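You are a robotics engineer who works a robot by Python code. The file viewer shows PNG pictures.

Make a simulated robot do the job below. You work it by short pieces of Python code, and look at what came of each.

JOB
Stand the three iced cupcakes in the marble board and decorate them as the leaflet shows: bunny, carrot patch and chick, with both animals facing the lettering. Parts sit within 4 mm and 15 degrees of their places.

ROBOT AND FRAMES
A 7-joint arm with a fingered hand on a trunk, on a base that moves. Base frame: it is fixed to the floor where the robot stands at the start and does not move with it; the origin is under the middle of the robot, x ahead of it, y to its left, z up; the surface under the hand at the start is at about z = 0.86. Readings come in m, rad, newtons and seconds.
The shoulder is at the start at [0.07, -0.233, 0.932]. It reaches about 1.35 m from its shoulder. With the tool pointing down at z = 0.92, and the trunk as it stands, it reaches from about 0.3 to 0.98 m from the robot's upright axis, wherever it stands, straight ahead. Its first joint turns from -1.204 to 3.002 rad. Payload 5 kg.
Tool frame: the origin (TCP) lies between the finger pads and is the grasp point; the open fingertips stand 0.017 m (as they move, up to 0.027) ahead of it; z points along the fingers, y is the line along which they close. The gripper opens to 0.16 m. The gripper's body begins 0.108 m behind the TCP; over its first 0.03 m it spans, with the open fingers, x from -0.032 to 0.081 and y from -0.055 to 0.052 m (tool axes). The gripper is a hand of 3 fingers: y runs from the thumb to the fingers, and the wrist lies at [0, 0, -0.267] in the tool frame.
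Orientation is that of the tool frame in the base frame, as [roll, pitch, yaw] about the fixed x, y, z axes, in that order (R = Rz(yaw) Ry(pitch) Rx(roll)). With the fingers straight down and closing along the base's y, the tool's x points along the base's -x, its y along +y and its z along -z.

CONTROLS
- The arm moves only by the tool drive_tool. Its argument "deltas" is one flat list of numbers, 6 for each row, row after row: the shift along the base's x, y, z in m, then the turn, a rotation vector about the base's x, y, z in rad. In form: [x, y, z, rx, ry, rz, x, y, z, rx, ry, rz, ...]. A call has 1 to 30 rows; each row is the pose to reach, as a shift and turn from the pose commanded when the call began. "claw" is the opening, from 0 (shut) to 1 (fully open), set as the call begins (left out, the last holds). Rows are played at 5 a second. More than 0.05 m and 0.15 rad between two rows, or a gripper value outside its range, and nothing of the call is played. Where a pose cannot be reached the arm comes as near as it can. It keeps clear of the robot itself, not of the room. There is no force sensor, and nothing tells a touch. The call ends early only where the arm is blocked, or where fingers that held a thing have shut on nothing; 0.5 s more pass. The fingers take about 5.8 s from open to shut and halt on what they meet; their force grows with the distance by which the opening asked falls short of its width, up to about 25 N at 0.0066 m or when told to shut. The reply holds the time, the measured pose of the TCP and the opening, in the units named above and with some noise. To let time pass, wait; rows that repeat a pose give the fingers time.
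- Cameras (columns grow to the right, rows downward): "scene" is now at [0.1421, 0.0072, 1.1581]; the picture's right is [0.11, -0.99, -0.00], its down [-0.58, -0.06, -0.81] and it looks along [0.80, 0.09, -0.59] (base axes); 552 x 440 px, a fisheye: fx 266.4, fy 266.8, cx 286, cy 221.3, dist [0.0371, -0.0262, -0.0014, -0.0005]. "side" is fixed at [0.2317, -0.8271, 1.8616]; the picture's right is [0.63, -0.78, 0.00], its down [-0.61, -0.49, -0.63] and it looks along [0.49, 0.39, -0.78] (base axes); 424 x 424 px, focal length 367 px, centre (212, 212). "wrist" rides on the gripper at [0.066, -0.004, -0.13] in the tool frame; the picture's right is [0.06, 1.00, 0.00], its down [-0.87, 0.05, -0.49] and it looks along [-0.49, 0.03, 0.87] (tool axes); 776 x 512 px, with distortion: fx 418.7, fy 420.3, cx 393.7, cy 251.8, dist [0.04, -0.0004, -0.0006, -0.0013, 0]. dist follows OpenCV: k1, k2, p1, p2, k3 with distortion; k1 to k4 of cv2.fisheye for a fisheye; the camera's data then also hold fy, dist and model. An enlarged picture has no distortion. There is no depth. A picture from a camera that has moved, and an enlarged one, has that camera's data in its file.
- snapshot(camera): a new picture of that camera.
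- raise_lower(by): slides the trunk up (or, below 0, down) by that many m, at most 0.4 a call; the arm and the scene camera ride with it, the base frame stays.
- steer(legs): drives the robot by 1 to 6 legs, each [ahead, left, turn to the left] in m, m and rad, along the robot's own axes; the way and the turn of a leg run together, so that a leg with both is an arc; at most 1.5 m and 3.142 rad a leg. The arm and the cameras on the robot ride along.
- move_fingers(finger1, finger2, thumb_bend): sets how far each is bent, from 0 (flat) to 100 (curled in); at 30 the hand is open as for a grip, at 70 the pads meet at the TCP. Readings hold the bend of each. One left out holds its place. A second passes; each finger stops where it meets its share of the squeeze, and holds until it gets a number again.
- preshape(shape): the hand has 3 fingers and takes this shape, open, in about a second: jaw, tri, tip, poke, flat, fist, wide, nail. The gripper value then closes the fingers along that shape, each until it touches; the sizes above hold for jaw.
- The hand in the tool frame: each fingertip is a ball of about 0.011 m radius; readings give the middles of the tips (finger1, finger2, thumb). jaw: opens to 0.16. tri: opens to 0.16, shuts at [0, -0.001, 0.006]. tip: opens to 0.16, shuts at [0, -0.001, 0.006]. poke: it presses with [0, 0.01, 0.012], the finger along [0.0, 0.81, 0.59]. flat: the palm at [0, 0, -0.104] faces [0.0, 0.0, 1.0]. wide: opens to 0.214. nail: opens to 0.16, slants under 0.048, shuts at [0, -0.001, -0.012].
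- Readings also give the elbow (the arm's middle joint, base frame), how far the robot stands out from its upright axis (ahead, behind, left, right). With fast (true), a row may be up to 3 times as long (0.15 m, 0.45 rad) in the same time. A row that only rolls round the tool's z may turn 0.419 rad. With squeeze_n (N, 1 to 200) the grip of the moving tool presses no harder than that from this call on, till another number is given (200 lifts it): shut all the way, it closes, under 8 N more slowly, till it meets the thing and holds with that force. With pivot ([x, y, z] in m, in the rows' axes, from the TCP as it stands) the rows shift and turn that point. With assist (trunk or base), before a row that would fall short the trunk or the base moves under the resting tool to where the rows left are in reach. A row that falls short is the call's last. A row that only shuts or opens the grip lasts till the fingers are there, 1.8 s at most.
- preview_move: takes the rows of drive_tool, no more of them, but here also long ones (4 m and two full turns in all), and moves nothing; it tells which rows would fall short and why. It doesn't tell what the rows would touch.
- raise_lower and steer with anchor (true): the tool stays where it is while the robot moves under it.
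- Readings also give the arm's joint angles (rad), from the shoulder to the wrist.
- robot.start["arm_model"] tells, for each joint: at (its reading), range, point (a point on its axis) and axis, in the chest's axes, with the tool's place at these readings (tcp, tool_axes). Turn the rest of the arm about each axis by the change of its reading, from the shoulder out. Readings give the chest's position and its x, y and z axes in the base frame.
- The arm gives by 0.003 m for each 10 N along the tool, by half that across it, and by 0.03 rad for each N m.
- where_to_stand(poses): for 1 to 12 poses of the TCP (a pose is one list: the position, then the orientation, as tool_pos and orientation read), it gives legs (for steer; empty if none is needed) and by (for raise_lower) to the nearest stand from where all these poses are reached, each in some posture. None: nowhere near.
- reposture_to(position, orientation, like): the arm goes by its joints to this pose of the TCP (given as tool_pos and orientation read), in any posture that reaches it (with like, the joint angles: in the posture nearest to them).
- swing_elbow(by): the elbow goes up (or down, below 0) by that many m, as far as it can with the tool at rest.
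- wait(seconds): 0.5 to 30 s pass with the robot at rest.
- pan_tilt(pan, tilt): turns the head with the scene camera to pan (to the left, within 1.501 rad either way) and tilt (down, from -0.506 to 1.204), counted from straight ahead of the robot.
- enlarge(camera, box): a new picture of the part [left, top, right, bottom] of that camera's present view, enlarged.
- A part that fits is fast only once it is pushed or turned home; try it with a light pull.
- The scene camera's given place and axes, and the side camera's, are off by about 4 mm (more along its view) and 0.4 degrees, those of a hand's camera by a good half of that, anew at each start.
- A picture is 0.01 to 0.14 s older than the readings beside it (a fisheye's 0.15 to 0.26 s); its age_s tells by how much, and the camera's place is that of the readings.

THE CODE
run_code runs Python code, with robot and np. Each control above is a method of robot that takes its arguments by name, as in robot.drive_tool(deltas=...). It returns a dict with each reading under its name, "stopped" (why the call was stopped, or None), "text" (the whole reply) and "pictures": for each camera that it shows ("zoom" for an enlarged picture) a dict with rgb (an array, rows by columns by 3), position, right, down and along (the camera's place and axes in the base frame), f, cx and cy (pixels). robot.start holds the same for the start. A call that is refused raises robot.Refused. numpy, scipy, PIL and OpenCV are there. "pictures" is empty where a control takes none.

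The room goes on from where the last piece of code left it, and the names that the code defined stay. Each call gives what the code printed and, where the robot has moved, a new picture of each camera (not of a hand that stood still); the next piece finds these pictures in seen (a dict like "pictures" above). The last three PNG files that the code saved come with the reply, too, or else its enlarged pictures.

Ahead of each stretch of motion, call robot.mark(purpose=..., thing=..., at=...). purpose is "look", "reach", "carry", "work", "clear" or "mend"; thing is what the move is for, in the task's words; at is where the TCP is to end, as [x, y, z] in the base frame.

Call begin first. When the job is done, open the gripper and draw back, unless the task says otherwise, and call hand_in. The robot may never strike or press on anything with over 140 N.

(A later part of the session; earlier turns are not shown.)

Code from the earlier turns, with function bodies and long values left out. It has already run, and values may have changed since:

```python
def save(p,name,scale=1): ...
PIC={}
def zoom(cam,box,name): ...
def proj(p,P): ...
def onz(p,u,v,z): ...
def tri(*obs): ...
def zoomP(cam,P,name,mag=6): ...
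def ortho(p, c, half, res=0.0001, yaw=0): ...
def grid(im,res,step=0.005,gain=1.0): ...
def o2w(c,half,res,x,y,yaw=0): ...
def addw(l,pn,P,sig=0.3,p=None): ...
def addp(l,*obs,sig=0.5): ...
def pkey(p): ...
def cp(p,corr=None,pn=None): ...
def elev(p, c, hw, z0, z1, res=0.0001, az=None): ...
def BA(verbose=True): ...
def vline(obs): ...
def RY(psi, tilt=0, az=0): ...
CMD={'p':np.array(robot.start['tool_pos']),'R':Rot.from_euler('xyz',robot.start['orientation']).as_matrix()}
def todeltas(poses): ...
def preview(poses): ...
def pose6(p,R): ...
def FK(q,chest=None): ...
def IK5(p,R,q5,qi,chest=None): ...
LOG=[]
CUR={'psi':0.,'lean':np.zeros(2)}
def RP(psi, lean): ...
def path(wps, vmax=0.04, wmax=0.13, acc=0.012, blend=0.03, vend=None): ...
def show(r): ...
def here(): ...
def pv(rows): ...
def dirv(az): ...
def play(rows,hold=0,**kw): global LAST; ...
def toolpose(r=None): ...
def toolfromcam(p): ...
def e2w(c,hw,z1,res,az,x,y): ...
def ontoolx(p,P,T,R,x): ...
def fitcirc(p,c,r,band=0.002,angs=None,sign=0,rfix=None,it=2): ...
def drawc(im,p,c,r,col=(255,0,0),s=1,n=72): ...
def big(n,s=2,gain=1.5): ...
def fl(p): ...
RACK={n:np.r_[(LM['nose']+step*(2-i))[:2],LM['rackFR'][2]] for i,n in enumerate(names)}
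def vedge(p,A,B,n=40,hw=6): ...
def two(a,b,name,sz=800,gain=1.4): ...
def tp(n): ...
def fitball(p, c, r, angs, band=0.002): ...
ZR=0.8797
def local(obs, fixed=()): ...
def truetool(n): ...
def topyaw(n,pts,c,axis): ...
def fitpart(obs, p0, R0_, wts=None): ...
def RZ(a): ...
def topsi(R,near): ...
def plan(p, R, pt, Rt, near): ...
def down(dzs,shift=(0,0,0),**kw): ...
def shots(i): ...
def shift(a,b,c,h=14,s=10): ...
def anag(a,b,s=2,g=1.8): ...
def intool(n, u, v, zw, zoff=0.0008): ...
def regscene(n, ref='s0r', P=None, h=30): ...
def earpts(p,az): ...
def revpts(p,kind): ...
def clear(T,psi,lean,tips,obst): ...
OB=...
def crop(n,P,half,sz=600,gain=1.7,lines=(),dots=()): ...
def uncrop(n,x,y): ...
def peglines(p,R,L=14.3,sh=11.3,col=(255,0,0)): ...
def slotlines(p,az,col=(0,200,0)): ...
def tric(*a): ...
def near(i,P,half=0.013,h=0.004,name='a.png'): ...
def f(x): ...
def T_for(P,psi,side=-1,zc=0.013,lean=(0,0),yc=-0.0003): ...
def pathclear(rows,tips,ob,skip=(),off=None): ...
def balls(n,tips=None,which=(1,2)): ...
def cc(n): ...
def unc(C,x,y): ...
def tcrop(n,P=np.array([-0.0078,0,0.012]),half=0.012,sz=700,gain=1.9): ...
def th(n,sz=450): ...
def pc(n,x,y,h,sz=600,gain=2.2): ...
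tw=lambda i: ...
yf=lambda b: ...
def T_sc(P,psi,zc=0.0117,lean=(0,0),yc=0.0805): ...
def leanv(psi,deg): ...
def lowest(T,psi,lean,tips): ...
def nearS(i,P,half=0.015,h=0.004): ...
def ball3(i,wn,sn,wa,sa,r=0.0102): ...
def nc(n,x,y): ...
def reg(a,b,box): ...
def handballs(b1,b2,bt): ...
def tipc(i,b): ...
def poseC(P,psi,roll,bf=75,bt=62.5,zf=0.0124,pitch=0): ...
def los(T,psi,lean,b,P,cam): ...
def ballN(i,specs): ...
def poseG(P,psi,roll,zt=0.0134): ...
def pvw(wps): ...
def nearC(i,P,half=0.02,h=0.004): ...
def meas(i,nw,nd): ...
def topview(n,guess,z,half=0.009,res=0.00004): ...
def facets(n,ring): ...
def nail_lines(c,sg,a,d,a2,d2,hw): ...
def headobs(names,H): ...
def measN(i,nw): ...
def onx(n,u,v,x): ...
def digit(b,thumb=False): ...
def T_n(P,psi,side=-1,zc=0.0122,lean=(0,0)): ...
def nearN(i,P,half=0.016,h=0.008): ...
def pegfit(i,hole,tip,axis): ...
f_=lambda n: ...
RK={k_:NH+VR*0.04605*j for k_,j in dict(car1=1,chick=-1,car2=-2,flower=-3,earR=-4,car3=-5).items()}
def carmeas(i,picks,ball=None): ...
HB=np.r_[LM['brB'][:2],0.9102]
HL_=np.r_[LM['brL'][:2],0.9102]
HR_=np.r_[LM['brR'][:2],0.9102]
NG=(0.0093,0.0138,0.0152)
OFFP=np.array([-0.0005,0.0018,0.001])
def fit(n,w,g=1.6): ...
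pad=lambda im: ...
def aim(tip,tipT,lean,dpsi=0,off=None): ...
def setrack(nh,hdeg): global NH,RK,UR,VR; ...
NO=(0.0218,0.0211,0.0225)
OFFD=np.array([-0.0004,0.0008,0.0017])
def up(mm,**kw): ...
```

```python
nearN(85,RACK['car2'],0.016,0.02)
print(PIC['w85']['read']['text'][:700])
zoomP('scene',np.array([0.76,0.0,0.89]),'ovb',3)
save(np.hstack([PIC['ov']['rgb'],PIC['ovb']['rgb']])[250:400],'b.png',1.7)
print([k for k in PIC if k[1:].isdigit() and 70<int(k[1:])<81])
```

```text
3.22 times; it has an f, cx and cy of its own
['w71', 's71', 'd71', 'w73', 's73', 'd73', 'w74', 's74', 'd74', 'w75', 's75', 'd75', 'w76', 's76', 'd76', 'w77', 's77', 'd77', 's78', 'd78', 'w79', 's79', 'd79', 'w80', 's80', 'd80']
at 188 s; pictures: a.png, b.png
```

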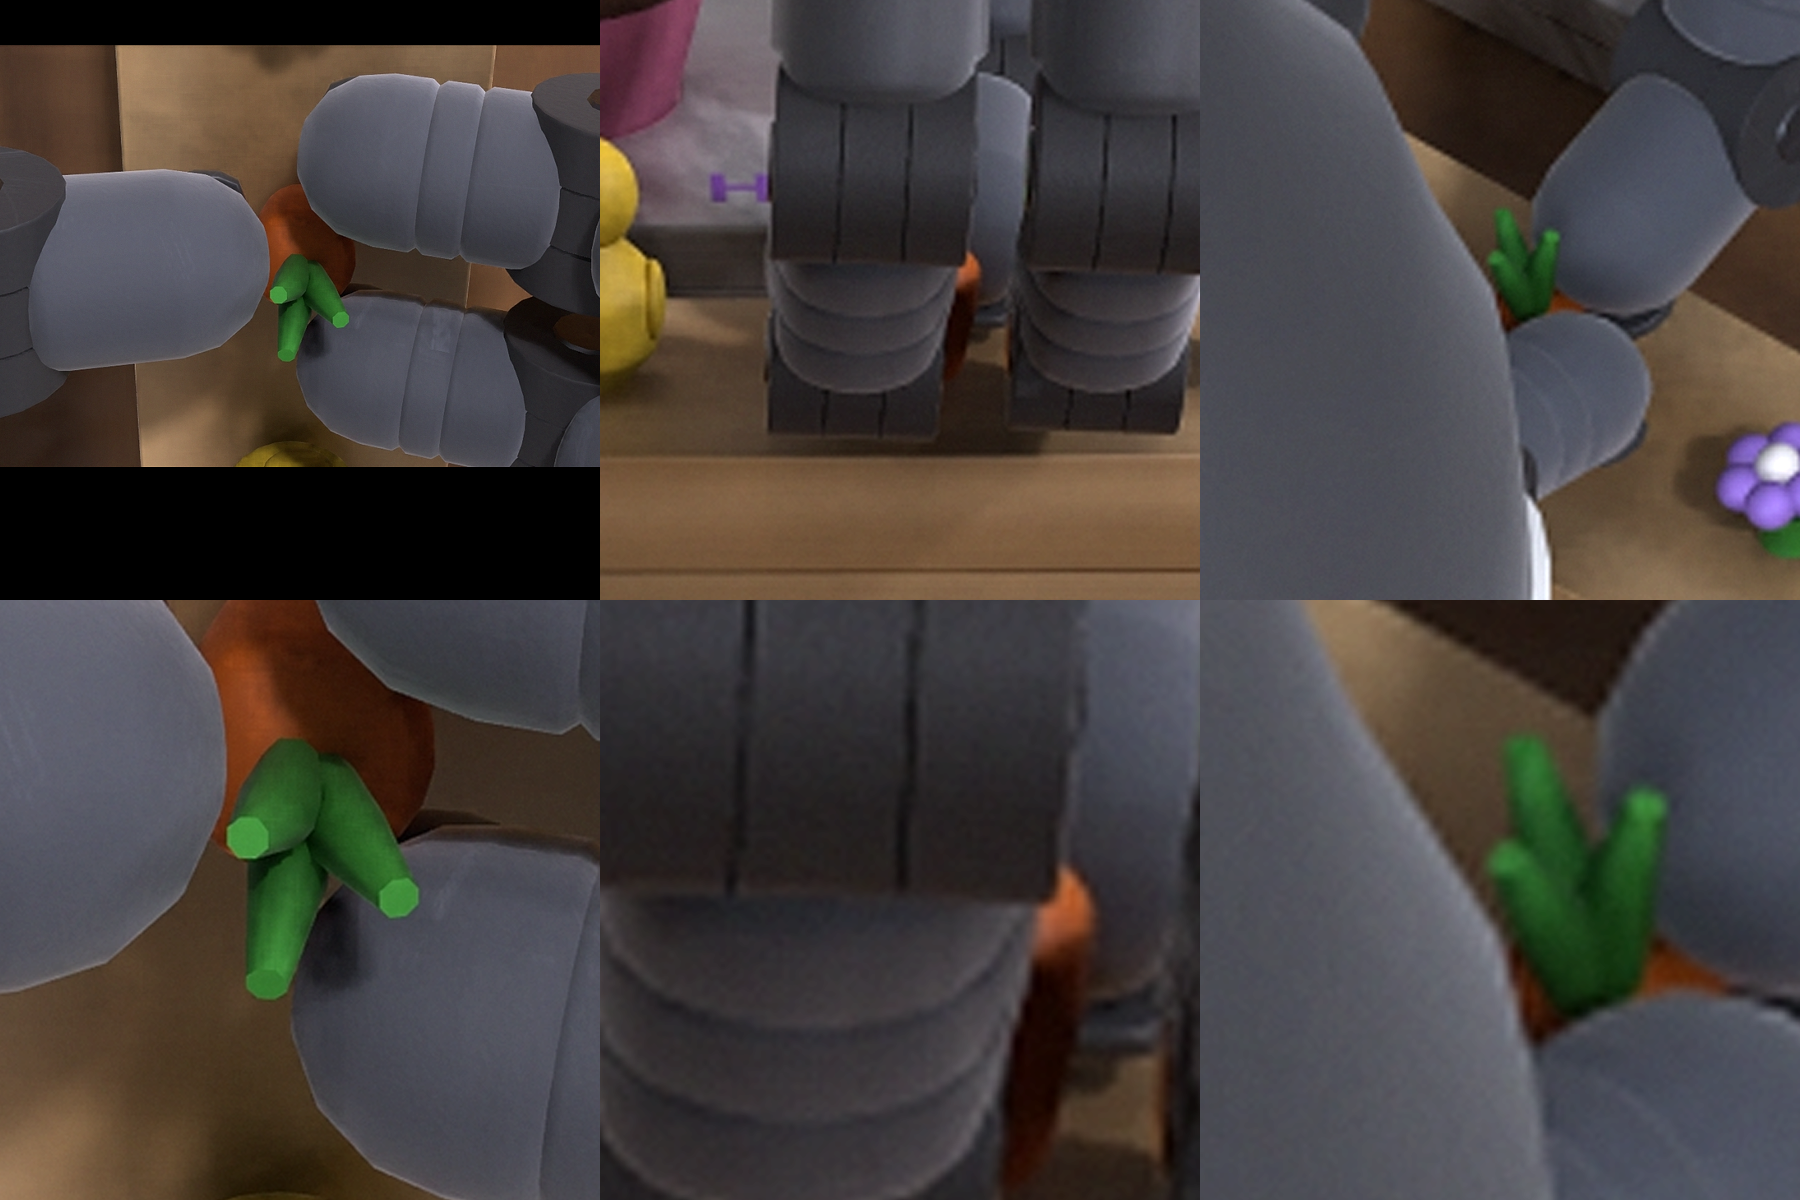

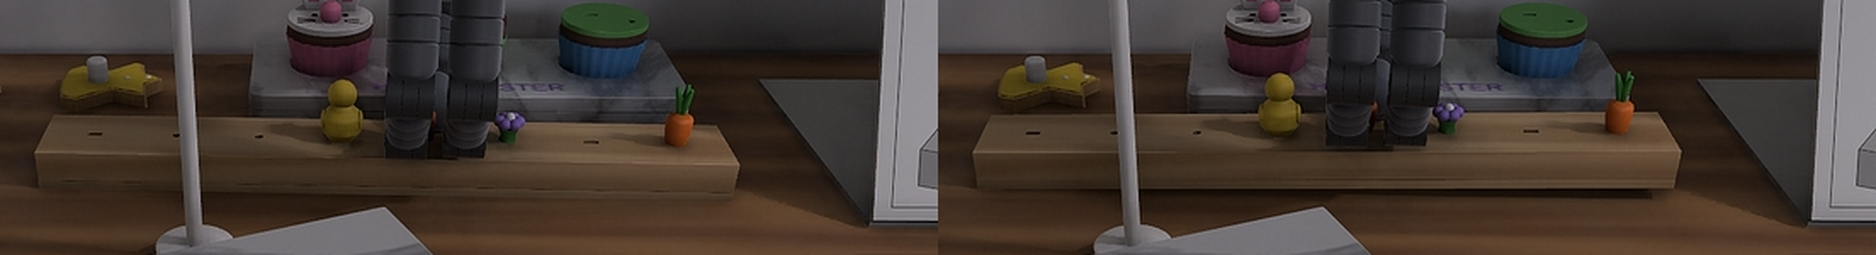

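```python
ct,cw=carmeas(85,{'w':[(247,837),(398,898),(267,983)],'d':[(1647,803),(1505,855),(1527,745)]})
for n_,pts in (('w79',None),):
    pass
ims=[]
for i in (79,80,81,83,84,85):
    ims.append(tcrop('w%d'%i,np.array([-0.0073,0,-0.016]),0.018,500))
save(np.vstack([np.hstack(ims[:3]),np.hstack(ims[3:])]),'a.png')
print(CMD['p'],OFFD,OFFP)
```

```text
res mm [0.   0.04 0.04 0.01 0.16 0.19]
leaf centre [ 0.7364 -0.0011  0.9124] az [ -47.7 -169.5   71.1] z [0.9119 0.9123 0.9129] off [-0.0003  0.001   0.0019]
in tool [-0.0013  0.0006 -0.0225] {}
[ 0.7374 -0.0033  0.8879] [-0.0004  0.0008  0.0017] [-0.0005  0.0018  0.001 ]
at 188 s; pictures: a.png
```

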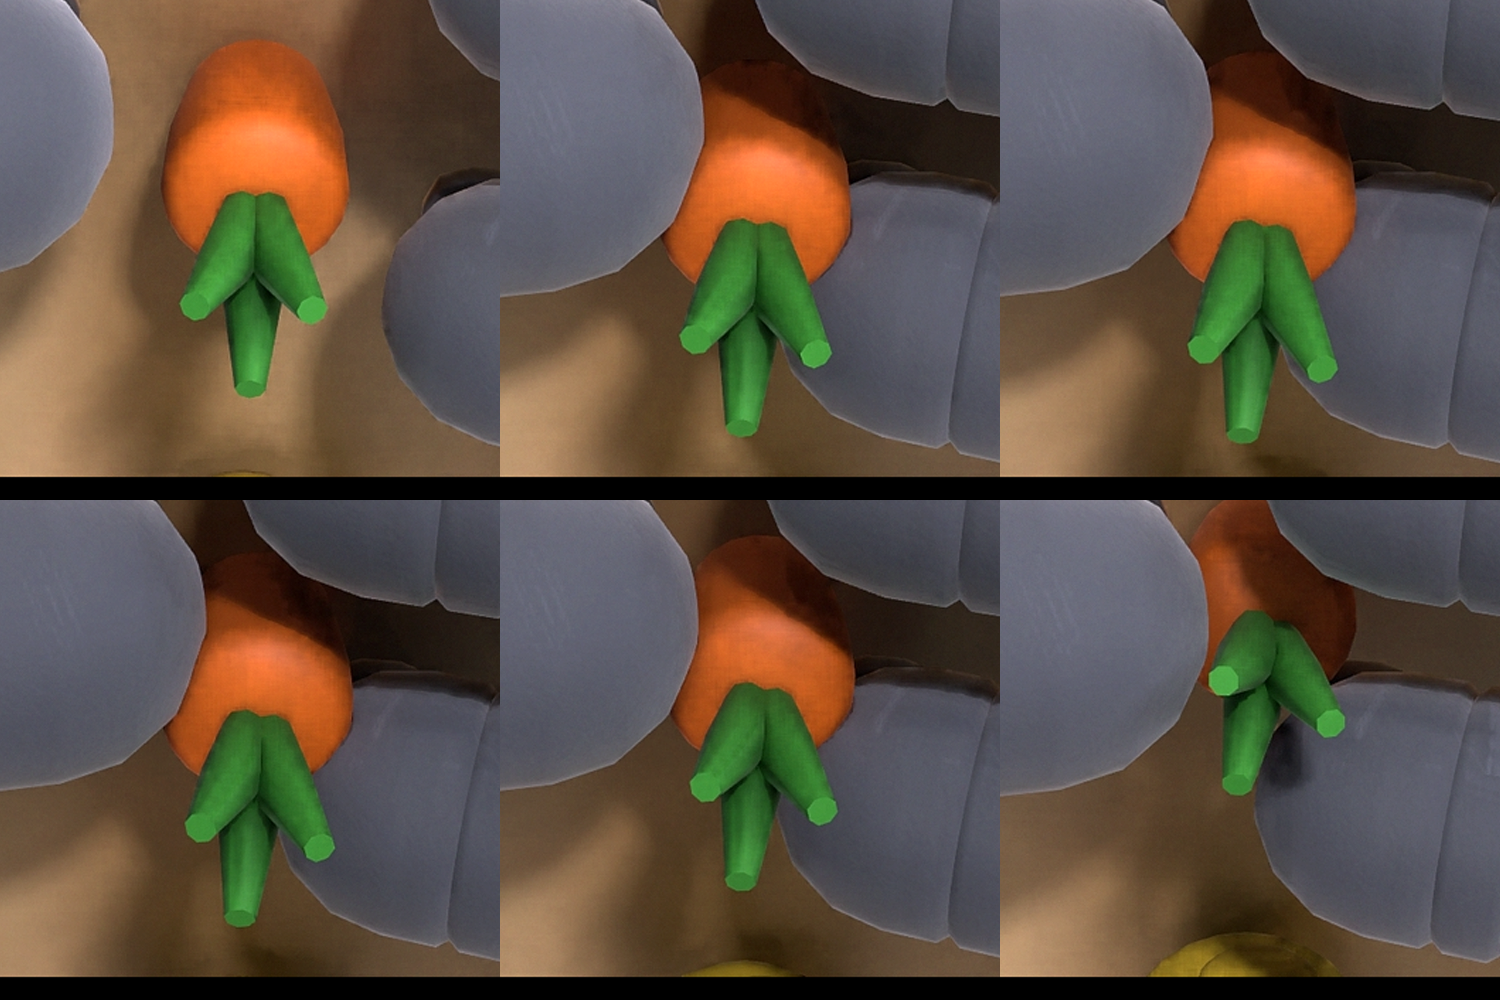

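```python
zoom('wrist',[290,380,490,512],'w85h'); zoom('wrist',[294,55,494,187],'w85f')
zoomP('side',np.array([0.742,-0.085,0.885]),'d85h',7)
save(np.hstack([PIC['w85h']['rgb'],PIC['w85f']['rgb']]),'a.png'); save(PIC['d85h'],'b.png',2)
print(PIC['w85h']['rgb'].shape)
```

```text
(513, 776, 3)
at 188 s; pictures: a.png, b.png
```

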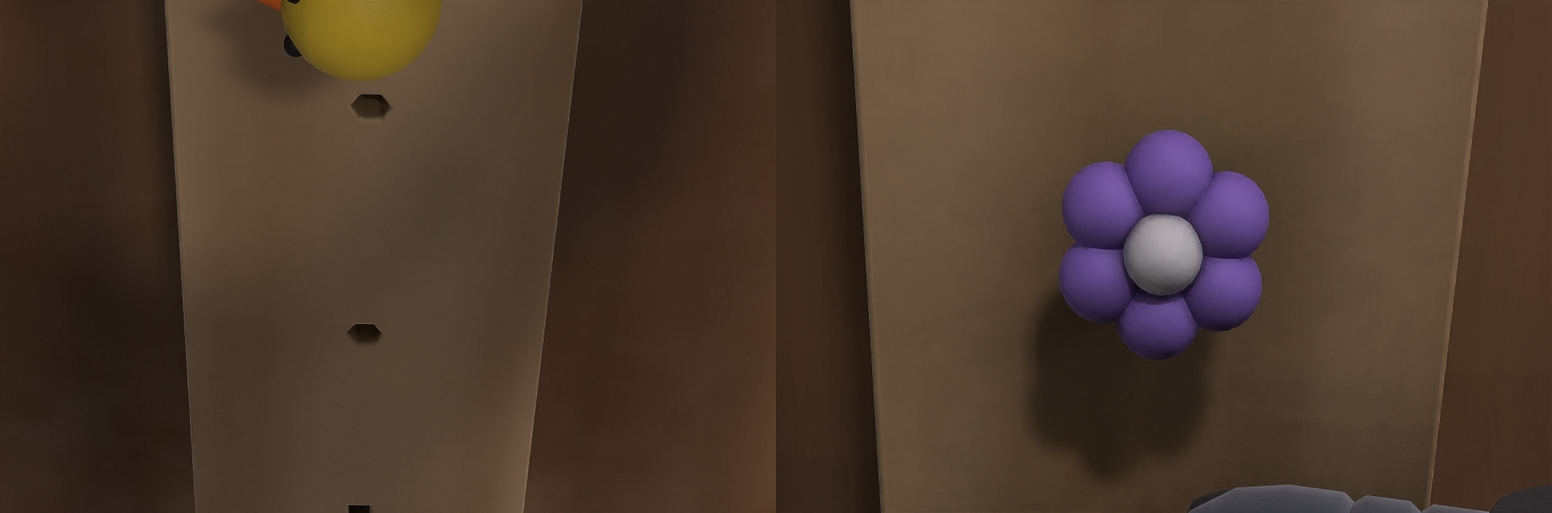

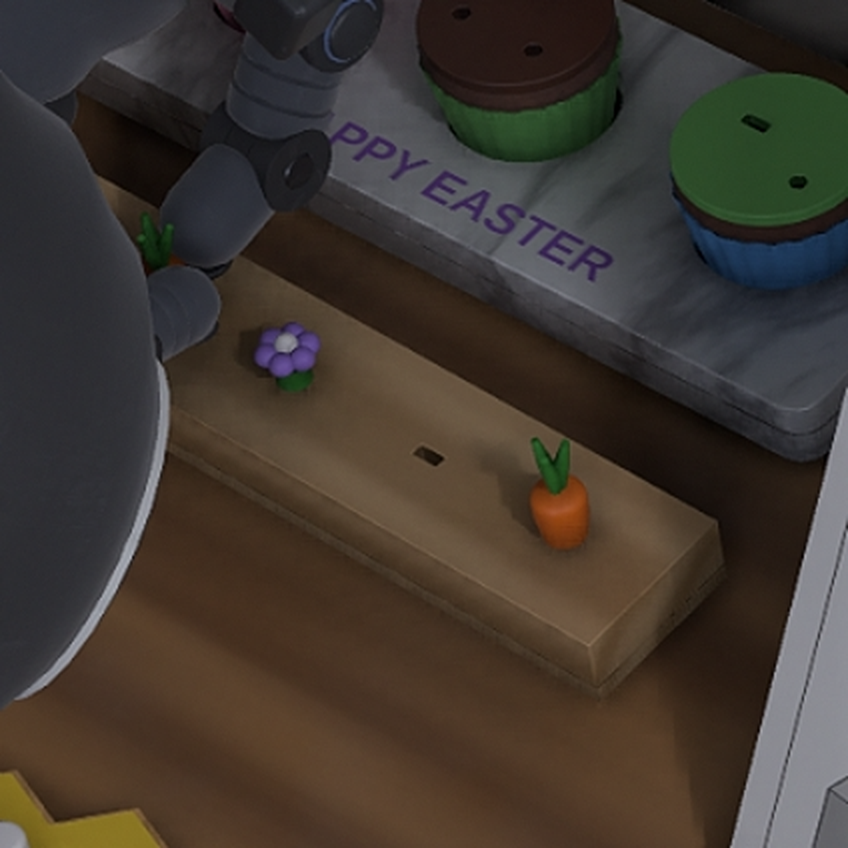

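```python
nh=onz(cp('w85h'),370.5,107,ZR); c1=onz(cp('w85h'),364.5,334,ZR); fw=onz(cp('w85f'),1163-776,254,ZR+0.0145); er=onz(cp('d85h'),429/2,456/2,ZR)
print(nh,c1,fw,er, tri((cp('w85f'),1163-776,254),(cp('d85h'),286/2,342/2)))
hd=np.degrees(np.arctan2(-(c1-fw)[0],(c1-fw)[1])); print('heading',hd, np.linalg.norm((nh-fw)[:2])/3)
T_,R_=truetool('w85'); print(T_)
for nm,P in (('from nose hole',nh-dirv(hd+90)*0.0921),('from flower',fw-[0,0,0.0145]+dirv(hd+90)*0.04605),('from ear slot',er+dirv(hd+90)*0.0921)):
    print(nm,P,R_.T@(P-T_))
print(R_)
```

```text
[0.73   0.0951 0.8797] [0.7269 0.141  0.8797] [ 0.7395 -0.0433  0.8942] [ 0.7424 -0.0889  0.8797] (array([ 0.7394, -0.0432,  0.8943]), [0.1, 0.1])
heading 3.9222587632644377 0.046241256076674814
[ 0.7371 -0.0023  0.8898]
from nose hole [0.7363 0.0032 0.8797] [-0.0055  0.0006  0.0102]
from flower [0.7364 0.0026 0.8797] [-0.0049  0.0006  0.0102]
from ear slot [0.7361 0.003  0.8797] [-0.0053  0.0009  0.0102]
[[ 0.0339 -0.9994  0.0012]
 [-0.9994 -0.0339  0.0043]
 [-0.0043 -0.0014 -1.    ]]
at 188 s; pictures: none, as the robot has not moved
```

```python
setrack(nh,hd)
ims=[]
for i in (73,74,75,76,77):
    ims.append(np.vstack([crop(c+str(i),HB+[0,0,0.014],0.022,380,gain=2.2) for c in 'wsd']))
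save(np.hstack(ims),'a.png')
for c_,r_ in LOG[-24:]:
    print(r_['t'],np.round(c_['p'],4),np.round((np.array(r_['tool_pos'])-c_['p'])*1e3,1),r_.get('shape'),np.round(np.array(r_['fingertips'])[1:].ravel()*1e3,1))
```

```text
149.4 [0.7176 0.1023 0.911 ] [-0.6  2.2  0.9] nail [-15.2  20.5 -12.6  -0.4 -21.9 -12.7]
150.9 [0.7177 0.1018 0.8795] [0.5 1.6 2.9] nail [-15.2  20.5 -12.6  -0.4 -21.9 -12.7]
151.4 [0.7177 0.1018 0.8782] [0.4 0.6 2.4] nail [-15.2  20.5 -12.6  -0.4 -21.9 -12.7]
152.9 [0.7177 0.1018 0.8782] [0.4 0.6 2.1] nail [-14.7  13.3 -12.3   0.7 -13.9 -13.2]
153.8 [0.7177 0.1018 0.8872] [1.6 2.1 0.6] nail [-15.   13.5 -10.7  -0.2 -14.3 -13. ]
157.9 [0.8273 0.0599 0.9277] [-0.5  3.   1.1] nail [-15.   13.5 -10.7  -0.2 -14.3 -13. ]
159.3 [0.8284 0.0597 0.9167] [-0.7  1.5  0.6] nail [-15.   13.5 -10.7  -0.2 -14.3 -13. ]
160.4 [0.8284 0.0597 0.909 ] [-0.9  1.8  2.6] nail [-15.   13.5 -10.7  -0.2 -14.3 -13. ]
161.6 [0.8284 0.0597 0.909 ] [-0.9  1.7  2.7] nail [-14.4  19.7 -11.2   0.  -22.1 -12.3]
164.4 [0.7088 0.1443 0.8853] [-0.7  0.1  2.4] nail [-14.4  19.7 -11.2   0.  -22.1 -12.3]
165.2 [0.7097 0.1459 0.8797] [-1.5 -0.2  2.5] nail [-14.4  19.7 -11.2   0.  -22.1 -12.3]
166.4 [0.7097 0.1459 0.8797] [-1.5  0.1  2.5] nail [-15.5  13.8 -11.8  -0.1 -15.2 -13.3]
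169.7 [ 0.8609 -0.0226  0.9299] [-0.9 -0.9  0.9] nail [-15.5  13.8 -11.8  -0.1 -15.2 -13.3]
170.7 [ 0.862  -0.0217  0.926 ] [0.4 1.2 0.9] nail [-14.5  12.6 -11.   -0.1 -15.2 -13.3]
172.0 [ 0.8618 -0.0218  0.9094] [-0.6  2.   2. ] nail [-14.5  12.6 -11.   -0.1 -15.2 -13.3]
173.5 [ 0.8618 -0.0218  0.9094] [-0.8  1.6  2.4] nail [-14.4  21.1 -11.7  -0.1 -22.5 -13.6]
176.7 [ 0.7575 -0.0618  0.8852] [-0.4  0.7  1.8] nail [-14.4  21.1 -11.7   0.1 -21.  -12.6]
177.6 [ 0.7572 -0.0616  0.8799] [-2.   1.4  1. ] nail [-14.4  21.1 -11.7   0.1 -21.  -12.6]
179.1 [ 0.7572 -0.0616  0.8799] [-2.   1.5  0.8] nail [-15.4  13.5 -11.6  -0.1 -16.  -13.7]
181.8 [ 0.7372 -0.0026  0.8799] [-1.3  1.4  1.6] nail [-14.8  11.8 -11.3   0.  -15.4 -12.6]
183.0 [ 0.7374 -0.0033  0.8709] [-1.3  0.6  8.3] nail [-15.2  11.8 -13.8   0.  -15.2 -14. ]
184.7 [ 0.7374 -0.0033  0.8889] [-1.   0.6  1.4] nail [-15.   13.2 -10.8  -0.3 -16.3 -13.1]
185.9 [ 0.7374 -0.0033  0.8806] [0.6 1.4 1.3] nail [-15.4  11.7 -11.3  -0.3 -16.3 -13.1]
187.4 [ 0.7374 -0.0033  0.8879] [-1.1  1.2  1.1] nail [-14.8  13.7 -11.   -0.3 -16.3 -13.1]
at 188 s; pictures: a.png
```

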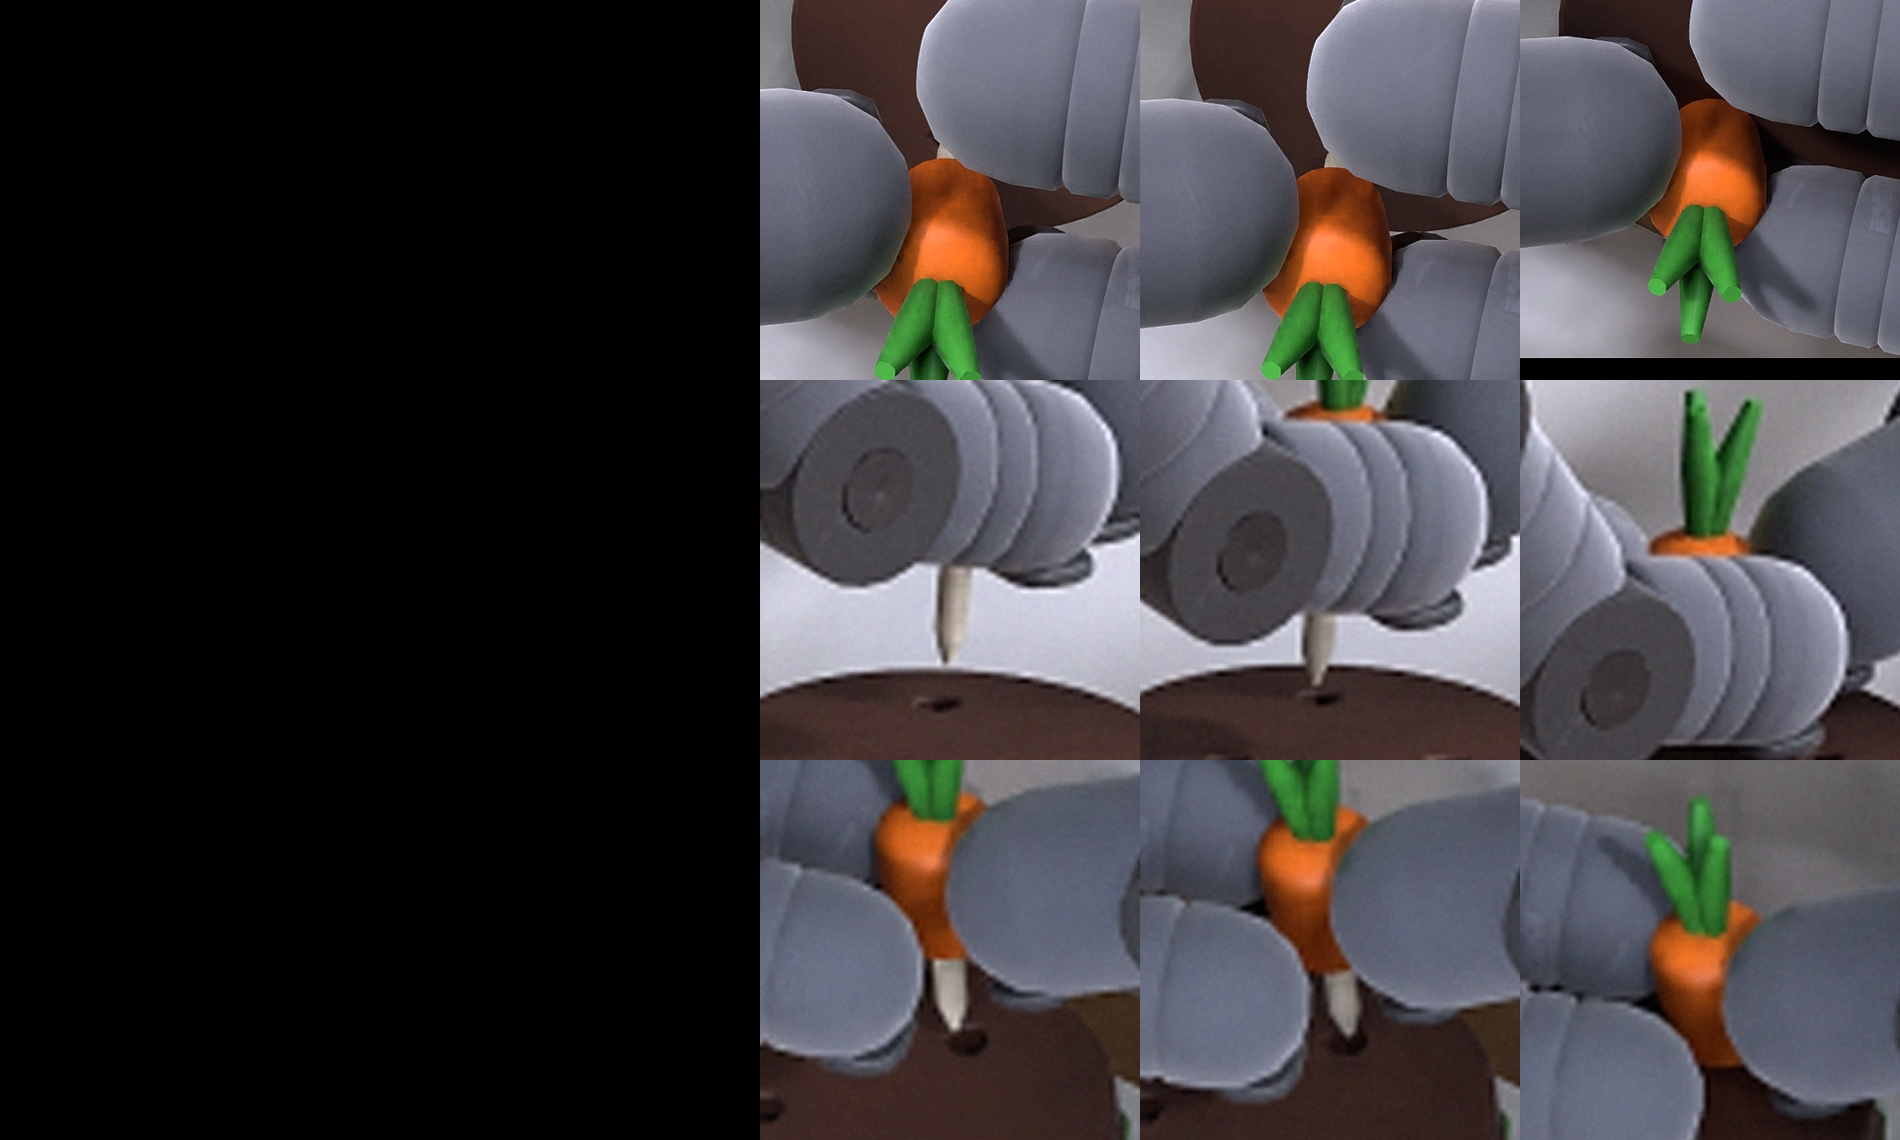

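```python
tg=np.array([CMD['p'][0]-0.0006,CMD['p'][1]-0.0028,0.8797])
robot.mark(purpose='mend',thing='second carrot',at=fl(tg))
down((0,),claw=0.12,squeeze_n=6)
play(path([(tg,92,(0,0))],vmax=0.004,acc=0.002))
nearN(86,RK['car2'],0.016,0.02)
```

```text
t 188.8 stopped None pos [0.7364, -0.0018, 0.8893] err mm [-1.   1.5  1.4] rot deg [ 0.4  -0.02 -0.12] w 0.0174
  tips [[0.0142, 0.0204, -0.0116], [-0.0151, 0.0194, -0.0122], [-0.0001, -0.0207, -0.0136]] bend [71.0, 71.0, 56.0] q [2.428, 0.244, -2.161, 1.717, -1.108, 0.763, -0.199] elbow [0.4497, -0.3375, 1.3385] chest [0.0037, -0.0024, 0.9317]
  !! joints allow a turn about the tool's z of [3.316, -2.967]
t 190.0 stopped None pos [0.7374, -0.0043, 0.8808] err mm [0.6 1.8 1.1] rot deg [ 0.4  -0.02 -0.12] w 0.0174
  tips [[0.0142, 0.0204, -0.0116], [-0.0151, 0.0194, -0.0122], [-0.0001, -0.0207, -0.0136]] bend [71.0, 71.0, 56.0] q [2.419, 0.25, -2.162, 1.728, -1.105, 0.749, -0.194] elbow [0.4521, -0.3421, 1.3312] chest [0.0037, -0.0024, 0.9317]
  !! joints allow a turn about the tool's z of [3.316, -2.967]
at 190 s; pictures: scene, wrist, side, a.png
```

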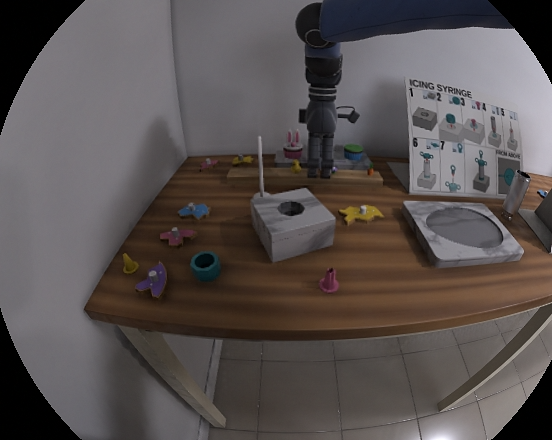

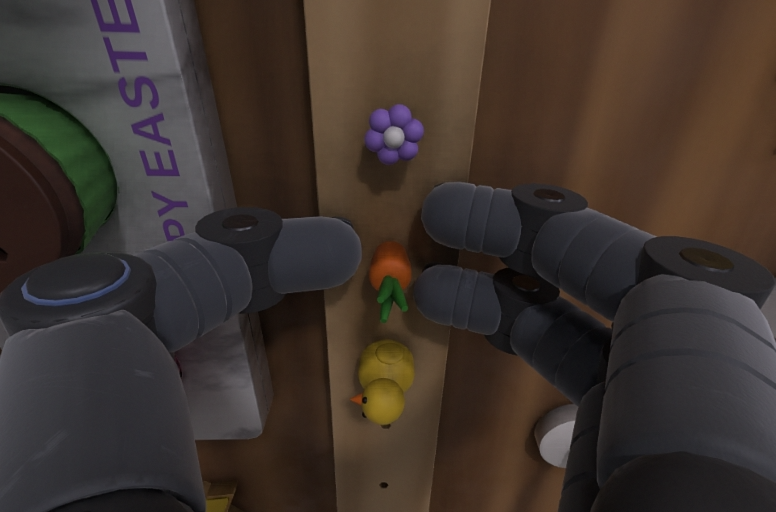

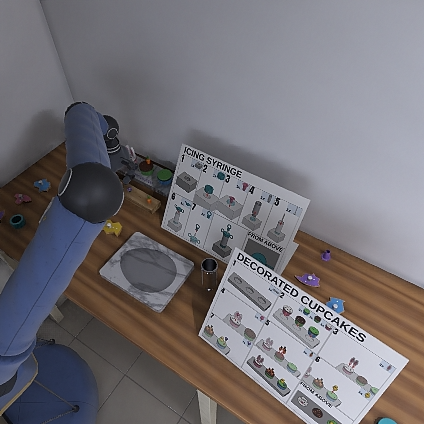

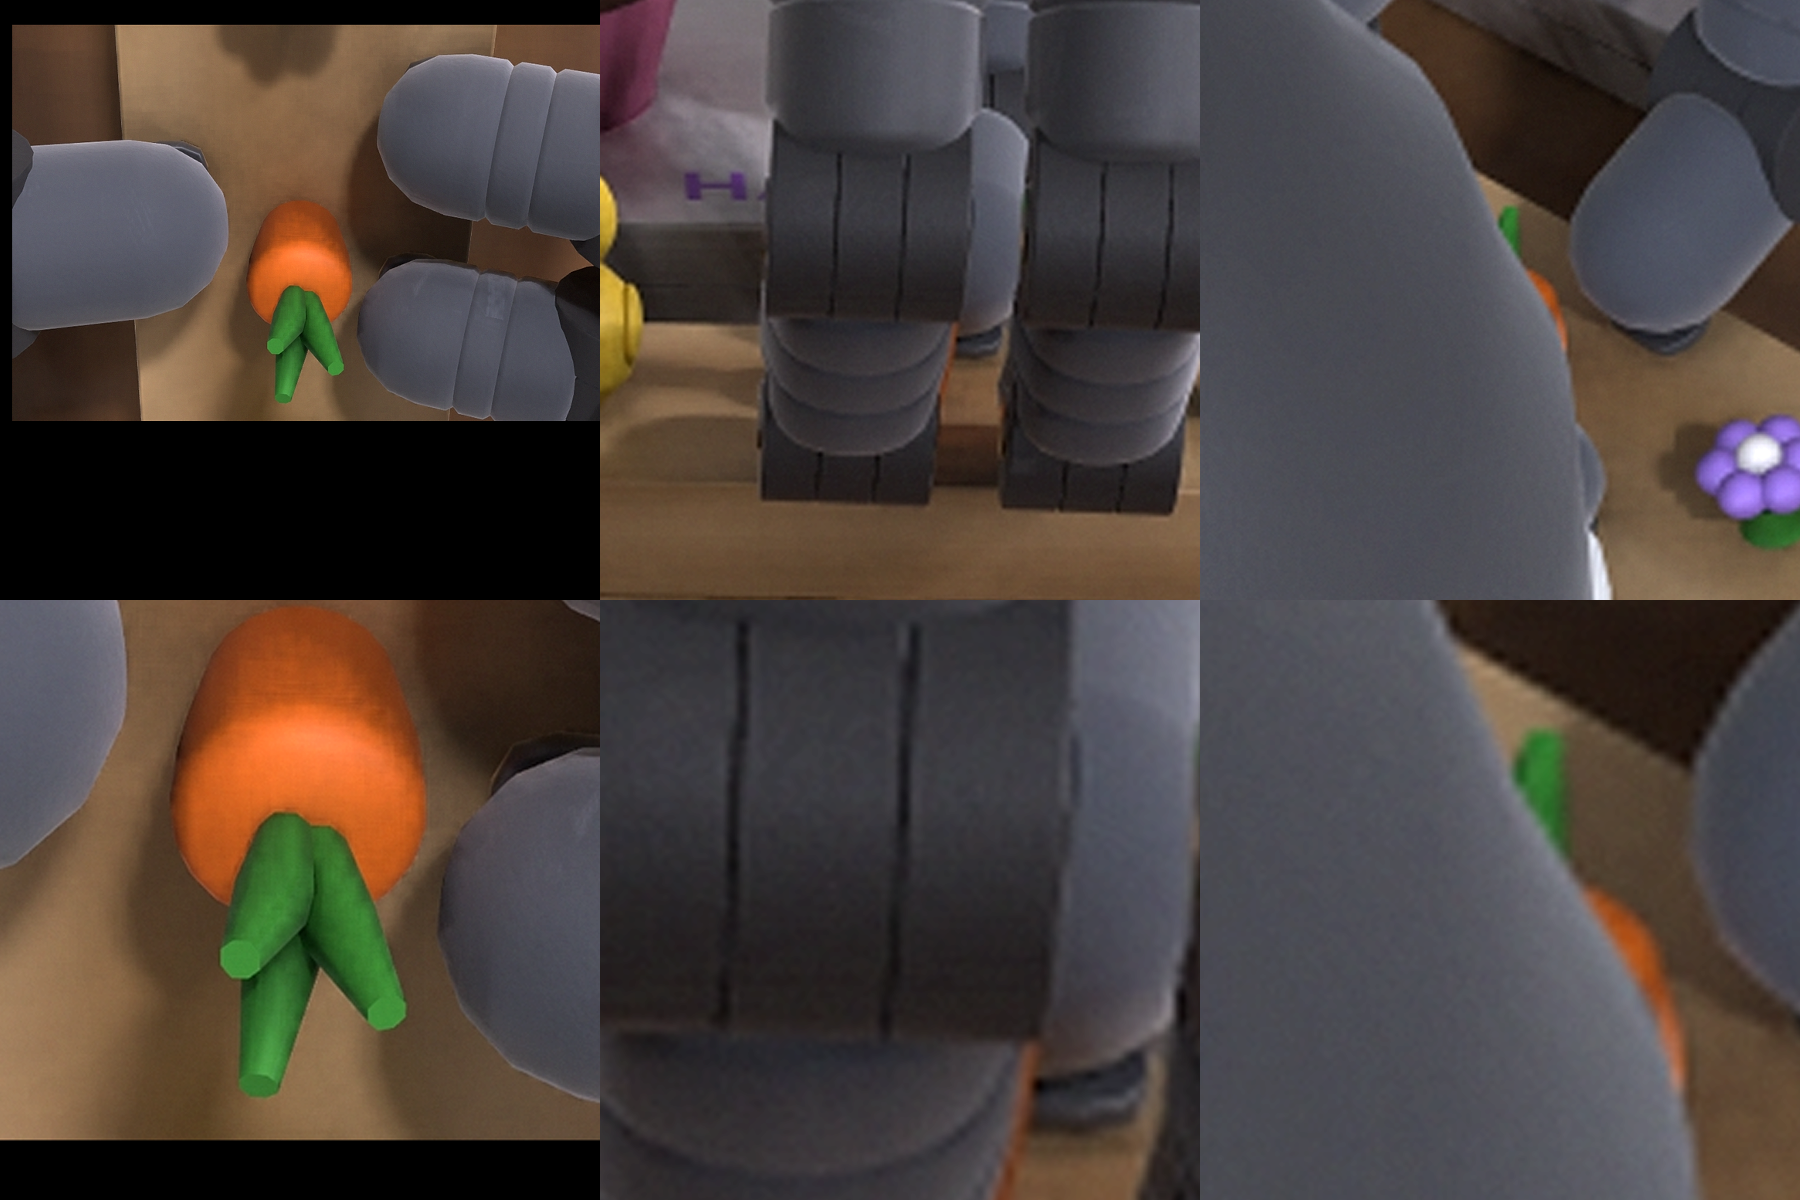

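```python
print('carrot in tool',intool('w86',*uncrop('w86',295,1018)[1:],ZR+0.0333,0.0013), RP(92,(0,2))@[0,0,-1], RP(92,(2,0))@[0,0,-1])
assert (RP(92,(0,2))@[0,0,-1])[1]>0.03
down((0,),claw=0,squeeze_n=6)
zoom('wrist',[300,170,490,330],'w87')
ims=[tcrop('w%d'%i,np.array([-0.0073,0,-0.016]),0.018,600) for i in (86,87)]
save(np.hstack(ims),'a.png')
```

```text
carrot in tool [-0.0071  0.0007 -0.032 ] [0.     0.0349 0.9994] [0.0349 0.     0.9994]
t 191.7 stopped None pos [0.7371, -0.0042, 0.8809] err mm [0.3 1.9 1.2] rot deg [ 0.4  -0.02 -0.12] w 0.0051
  tips [[0.0144, 0.0089, -0.013], [-0.0151, 0.0139, -0.0118], [-0.0001, -0.0163, -0.0142]] bend [75.0, 73.0, 59.0] q [2.419, 0.251, -2.162, 1.728, -1.105, 0.749, -0.194] elbow [0.4521, -0.3421, 1.3312] chest [0.0037, -0.0024, 0.9317]
  !! joints allow a turn about the tool's z of [3.316, -2.967]
at 192 s; pictures: scene, wrist, side, a.png
```

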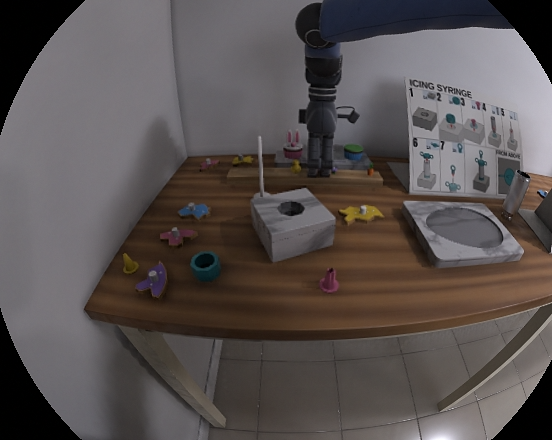

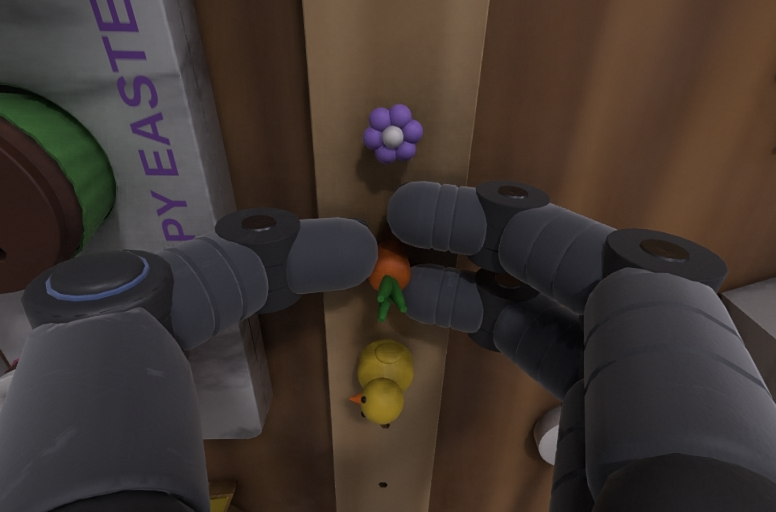

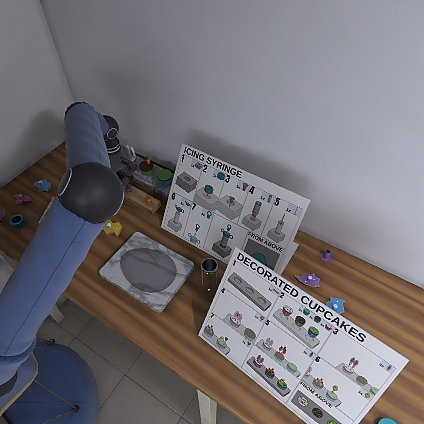

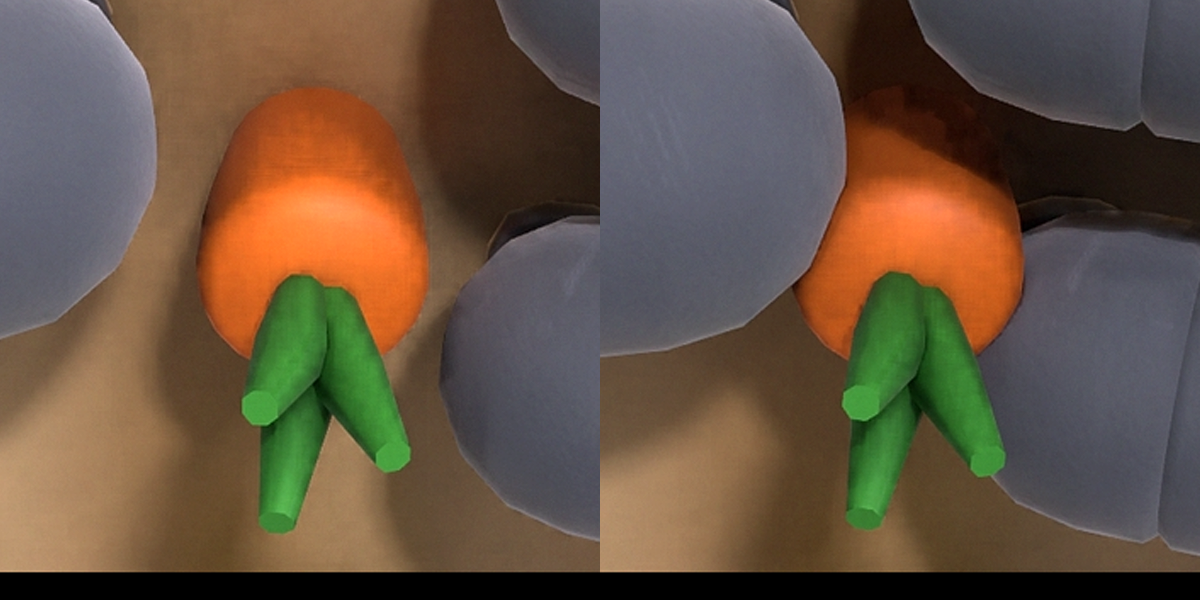

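```python
robot.mark(purpose='carry',thing='second carrot',at=fl(T_n(HR_,37,zc=0.0137)))
def pull(zs,fr,shift,dlean,**kw):
    p0=CMD['p'].copy(); l0=CUR['lean'].copy()
    return play([np.r_[p0+np.r_[np.array(shift)*f,z]*1e-3,CUR['psi'],l0+np.array(dlean)*f] for z,f in zip(zs,fr)],**kw)
pull((1,3,5.5,8,10),(0.2,0.45,0.7,0.9,1),(1.2,1.2),(0,1.4))
zoomP('scene',np.array([0.76,0.0,0.89]),'ovb',3)
save(np.hstack([PIC['ov']['rgb'],PIC['ovb']['rgb']])[250:400],'b.png',1.7)
zoom('wrist',[300,170,490,330],'w88')
save(np.hstack([tcrop('w%d'%i,np.array([-0.0073,0,-0.016]),0.018,600) for i in (87,88)]),'a.png')
```

```text
t 193.2 stopped None pos [0.7369, -0.003, 0.8924] err mm [-1.1  1.9  2.7] rot deg [ 0.02  0.04 -0.07] w 0.0036
  tips [[0.0147, 0.0078, -0.0133], [-0.0151, 0.0139, -0.0118], [-0.0006, -0.0146, -0.0127]] bend [75.0, 73.0, 60.0] q [2.442, 0.22, -2.183, 1.707, -1.115, 0.778, -0.211] elbow [0.4434, -0.324, 1.3441] chest [0.0036, -0.0022, 0.9316]
  !! joints allow a turn about the tool's z of [3.316, -2.967]
at 193 s; pictures: scene, wrist, side, b.png, a.png
```

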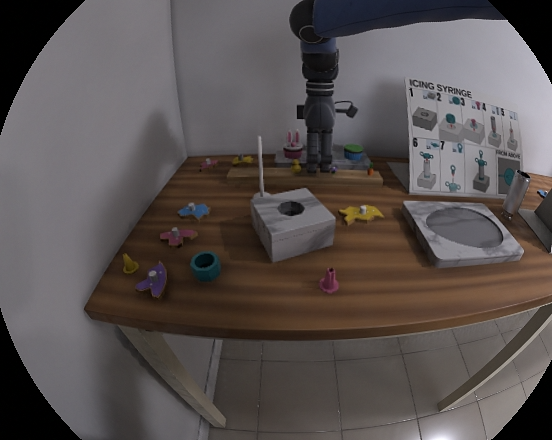

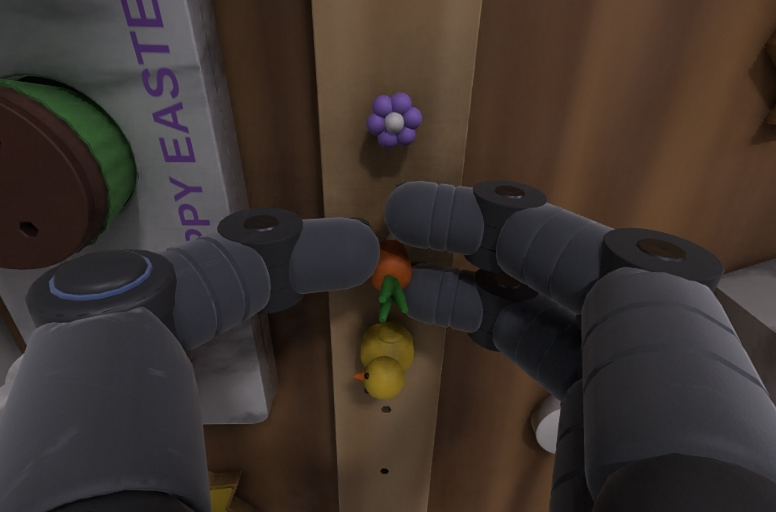

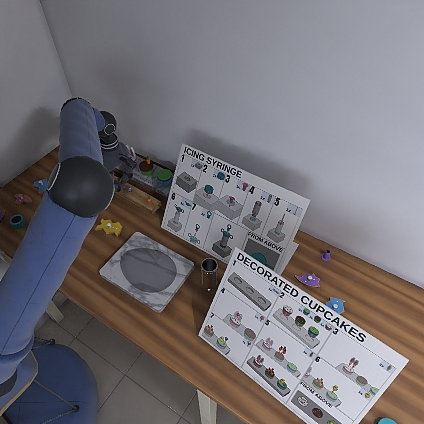

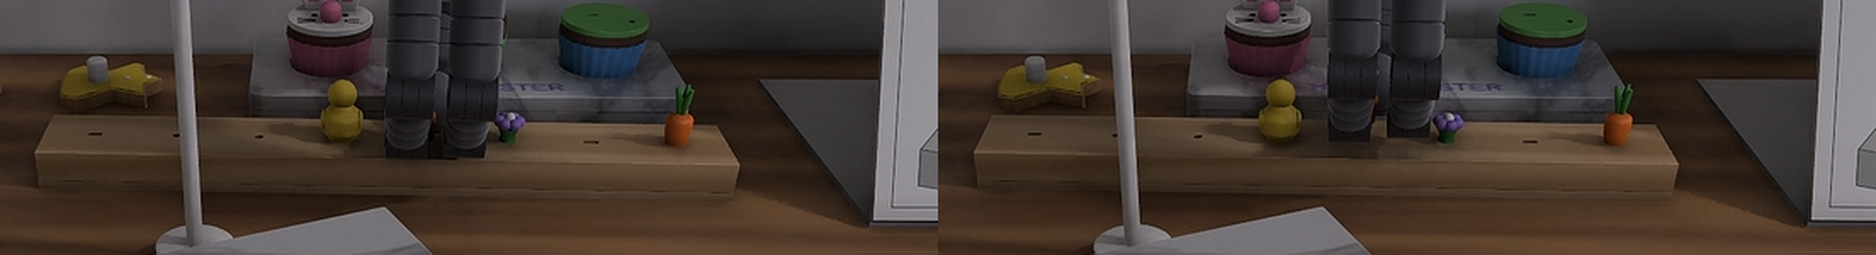

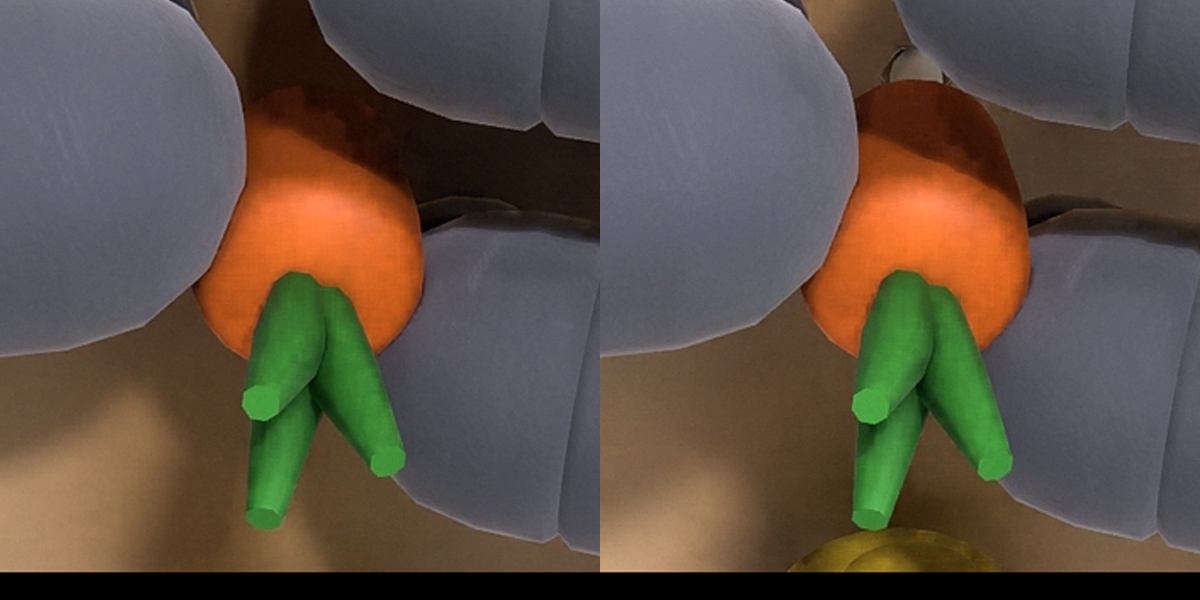

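```python
OB.pop('car2',None)
Cb=(HB+HL_+HR_)/3
zoomP('side',Cb+[0,0,0.01],'d88',14); zoomP('scene',Cb,'s88',12); zoom('wrist',[0,100,230,280],'w88b')
save(np.hstack([crop(n,Cb+[0,0,0.008],0.036,800,gain=2.2,dots=[(HL_,(0,255,0)),(HR_,(0,255,0)),(HB+[0,0,0.0333],(255,0,0))]) for n in ('d88','w88b')]),'a.png')
print(HB,HL_,HR_,NG,NO)
```

```text
[ 0.8664 -0.0167  0.9102] [ 0.8436 -0.0062  0.9102] [ 0.8458 -0.0312  0.9102] (0.0093, 0.0138, 0.0152) (0.0218, 0.0211, 0.0225)
at 193 s; pictures: a.png
```

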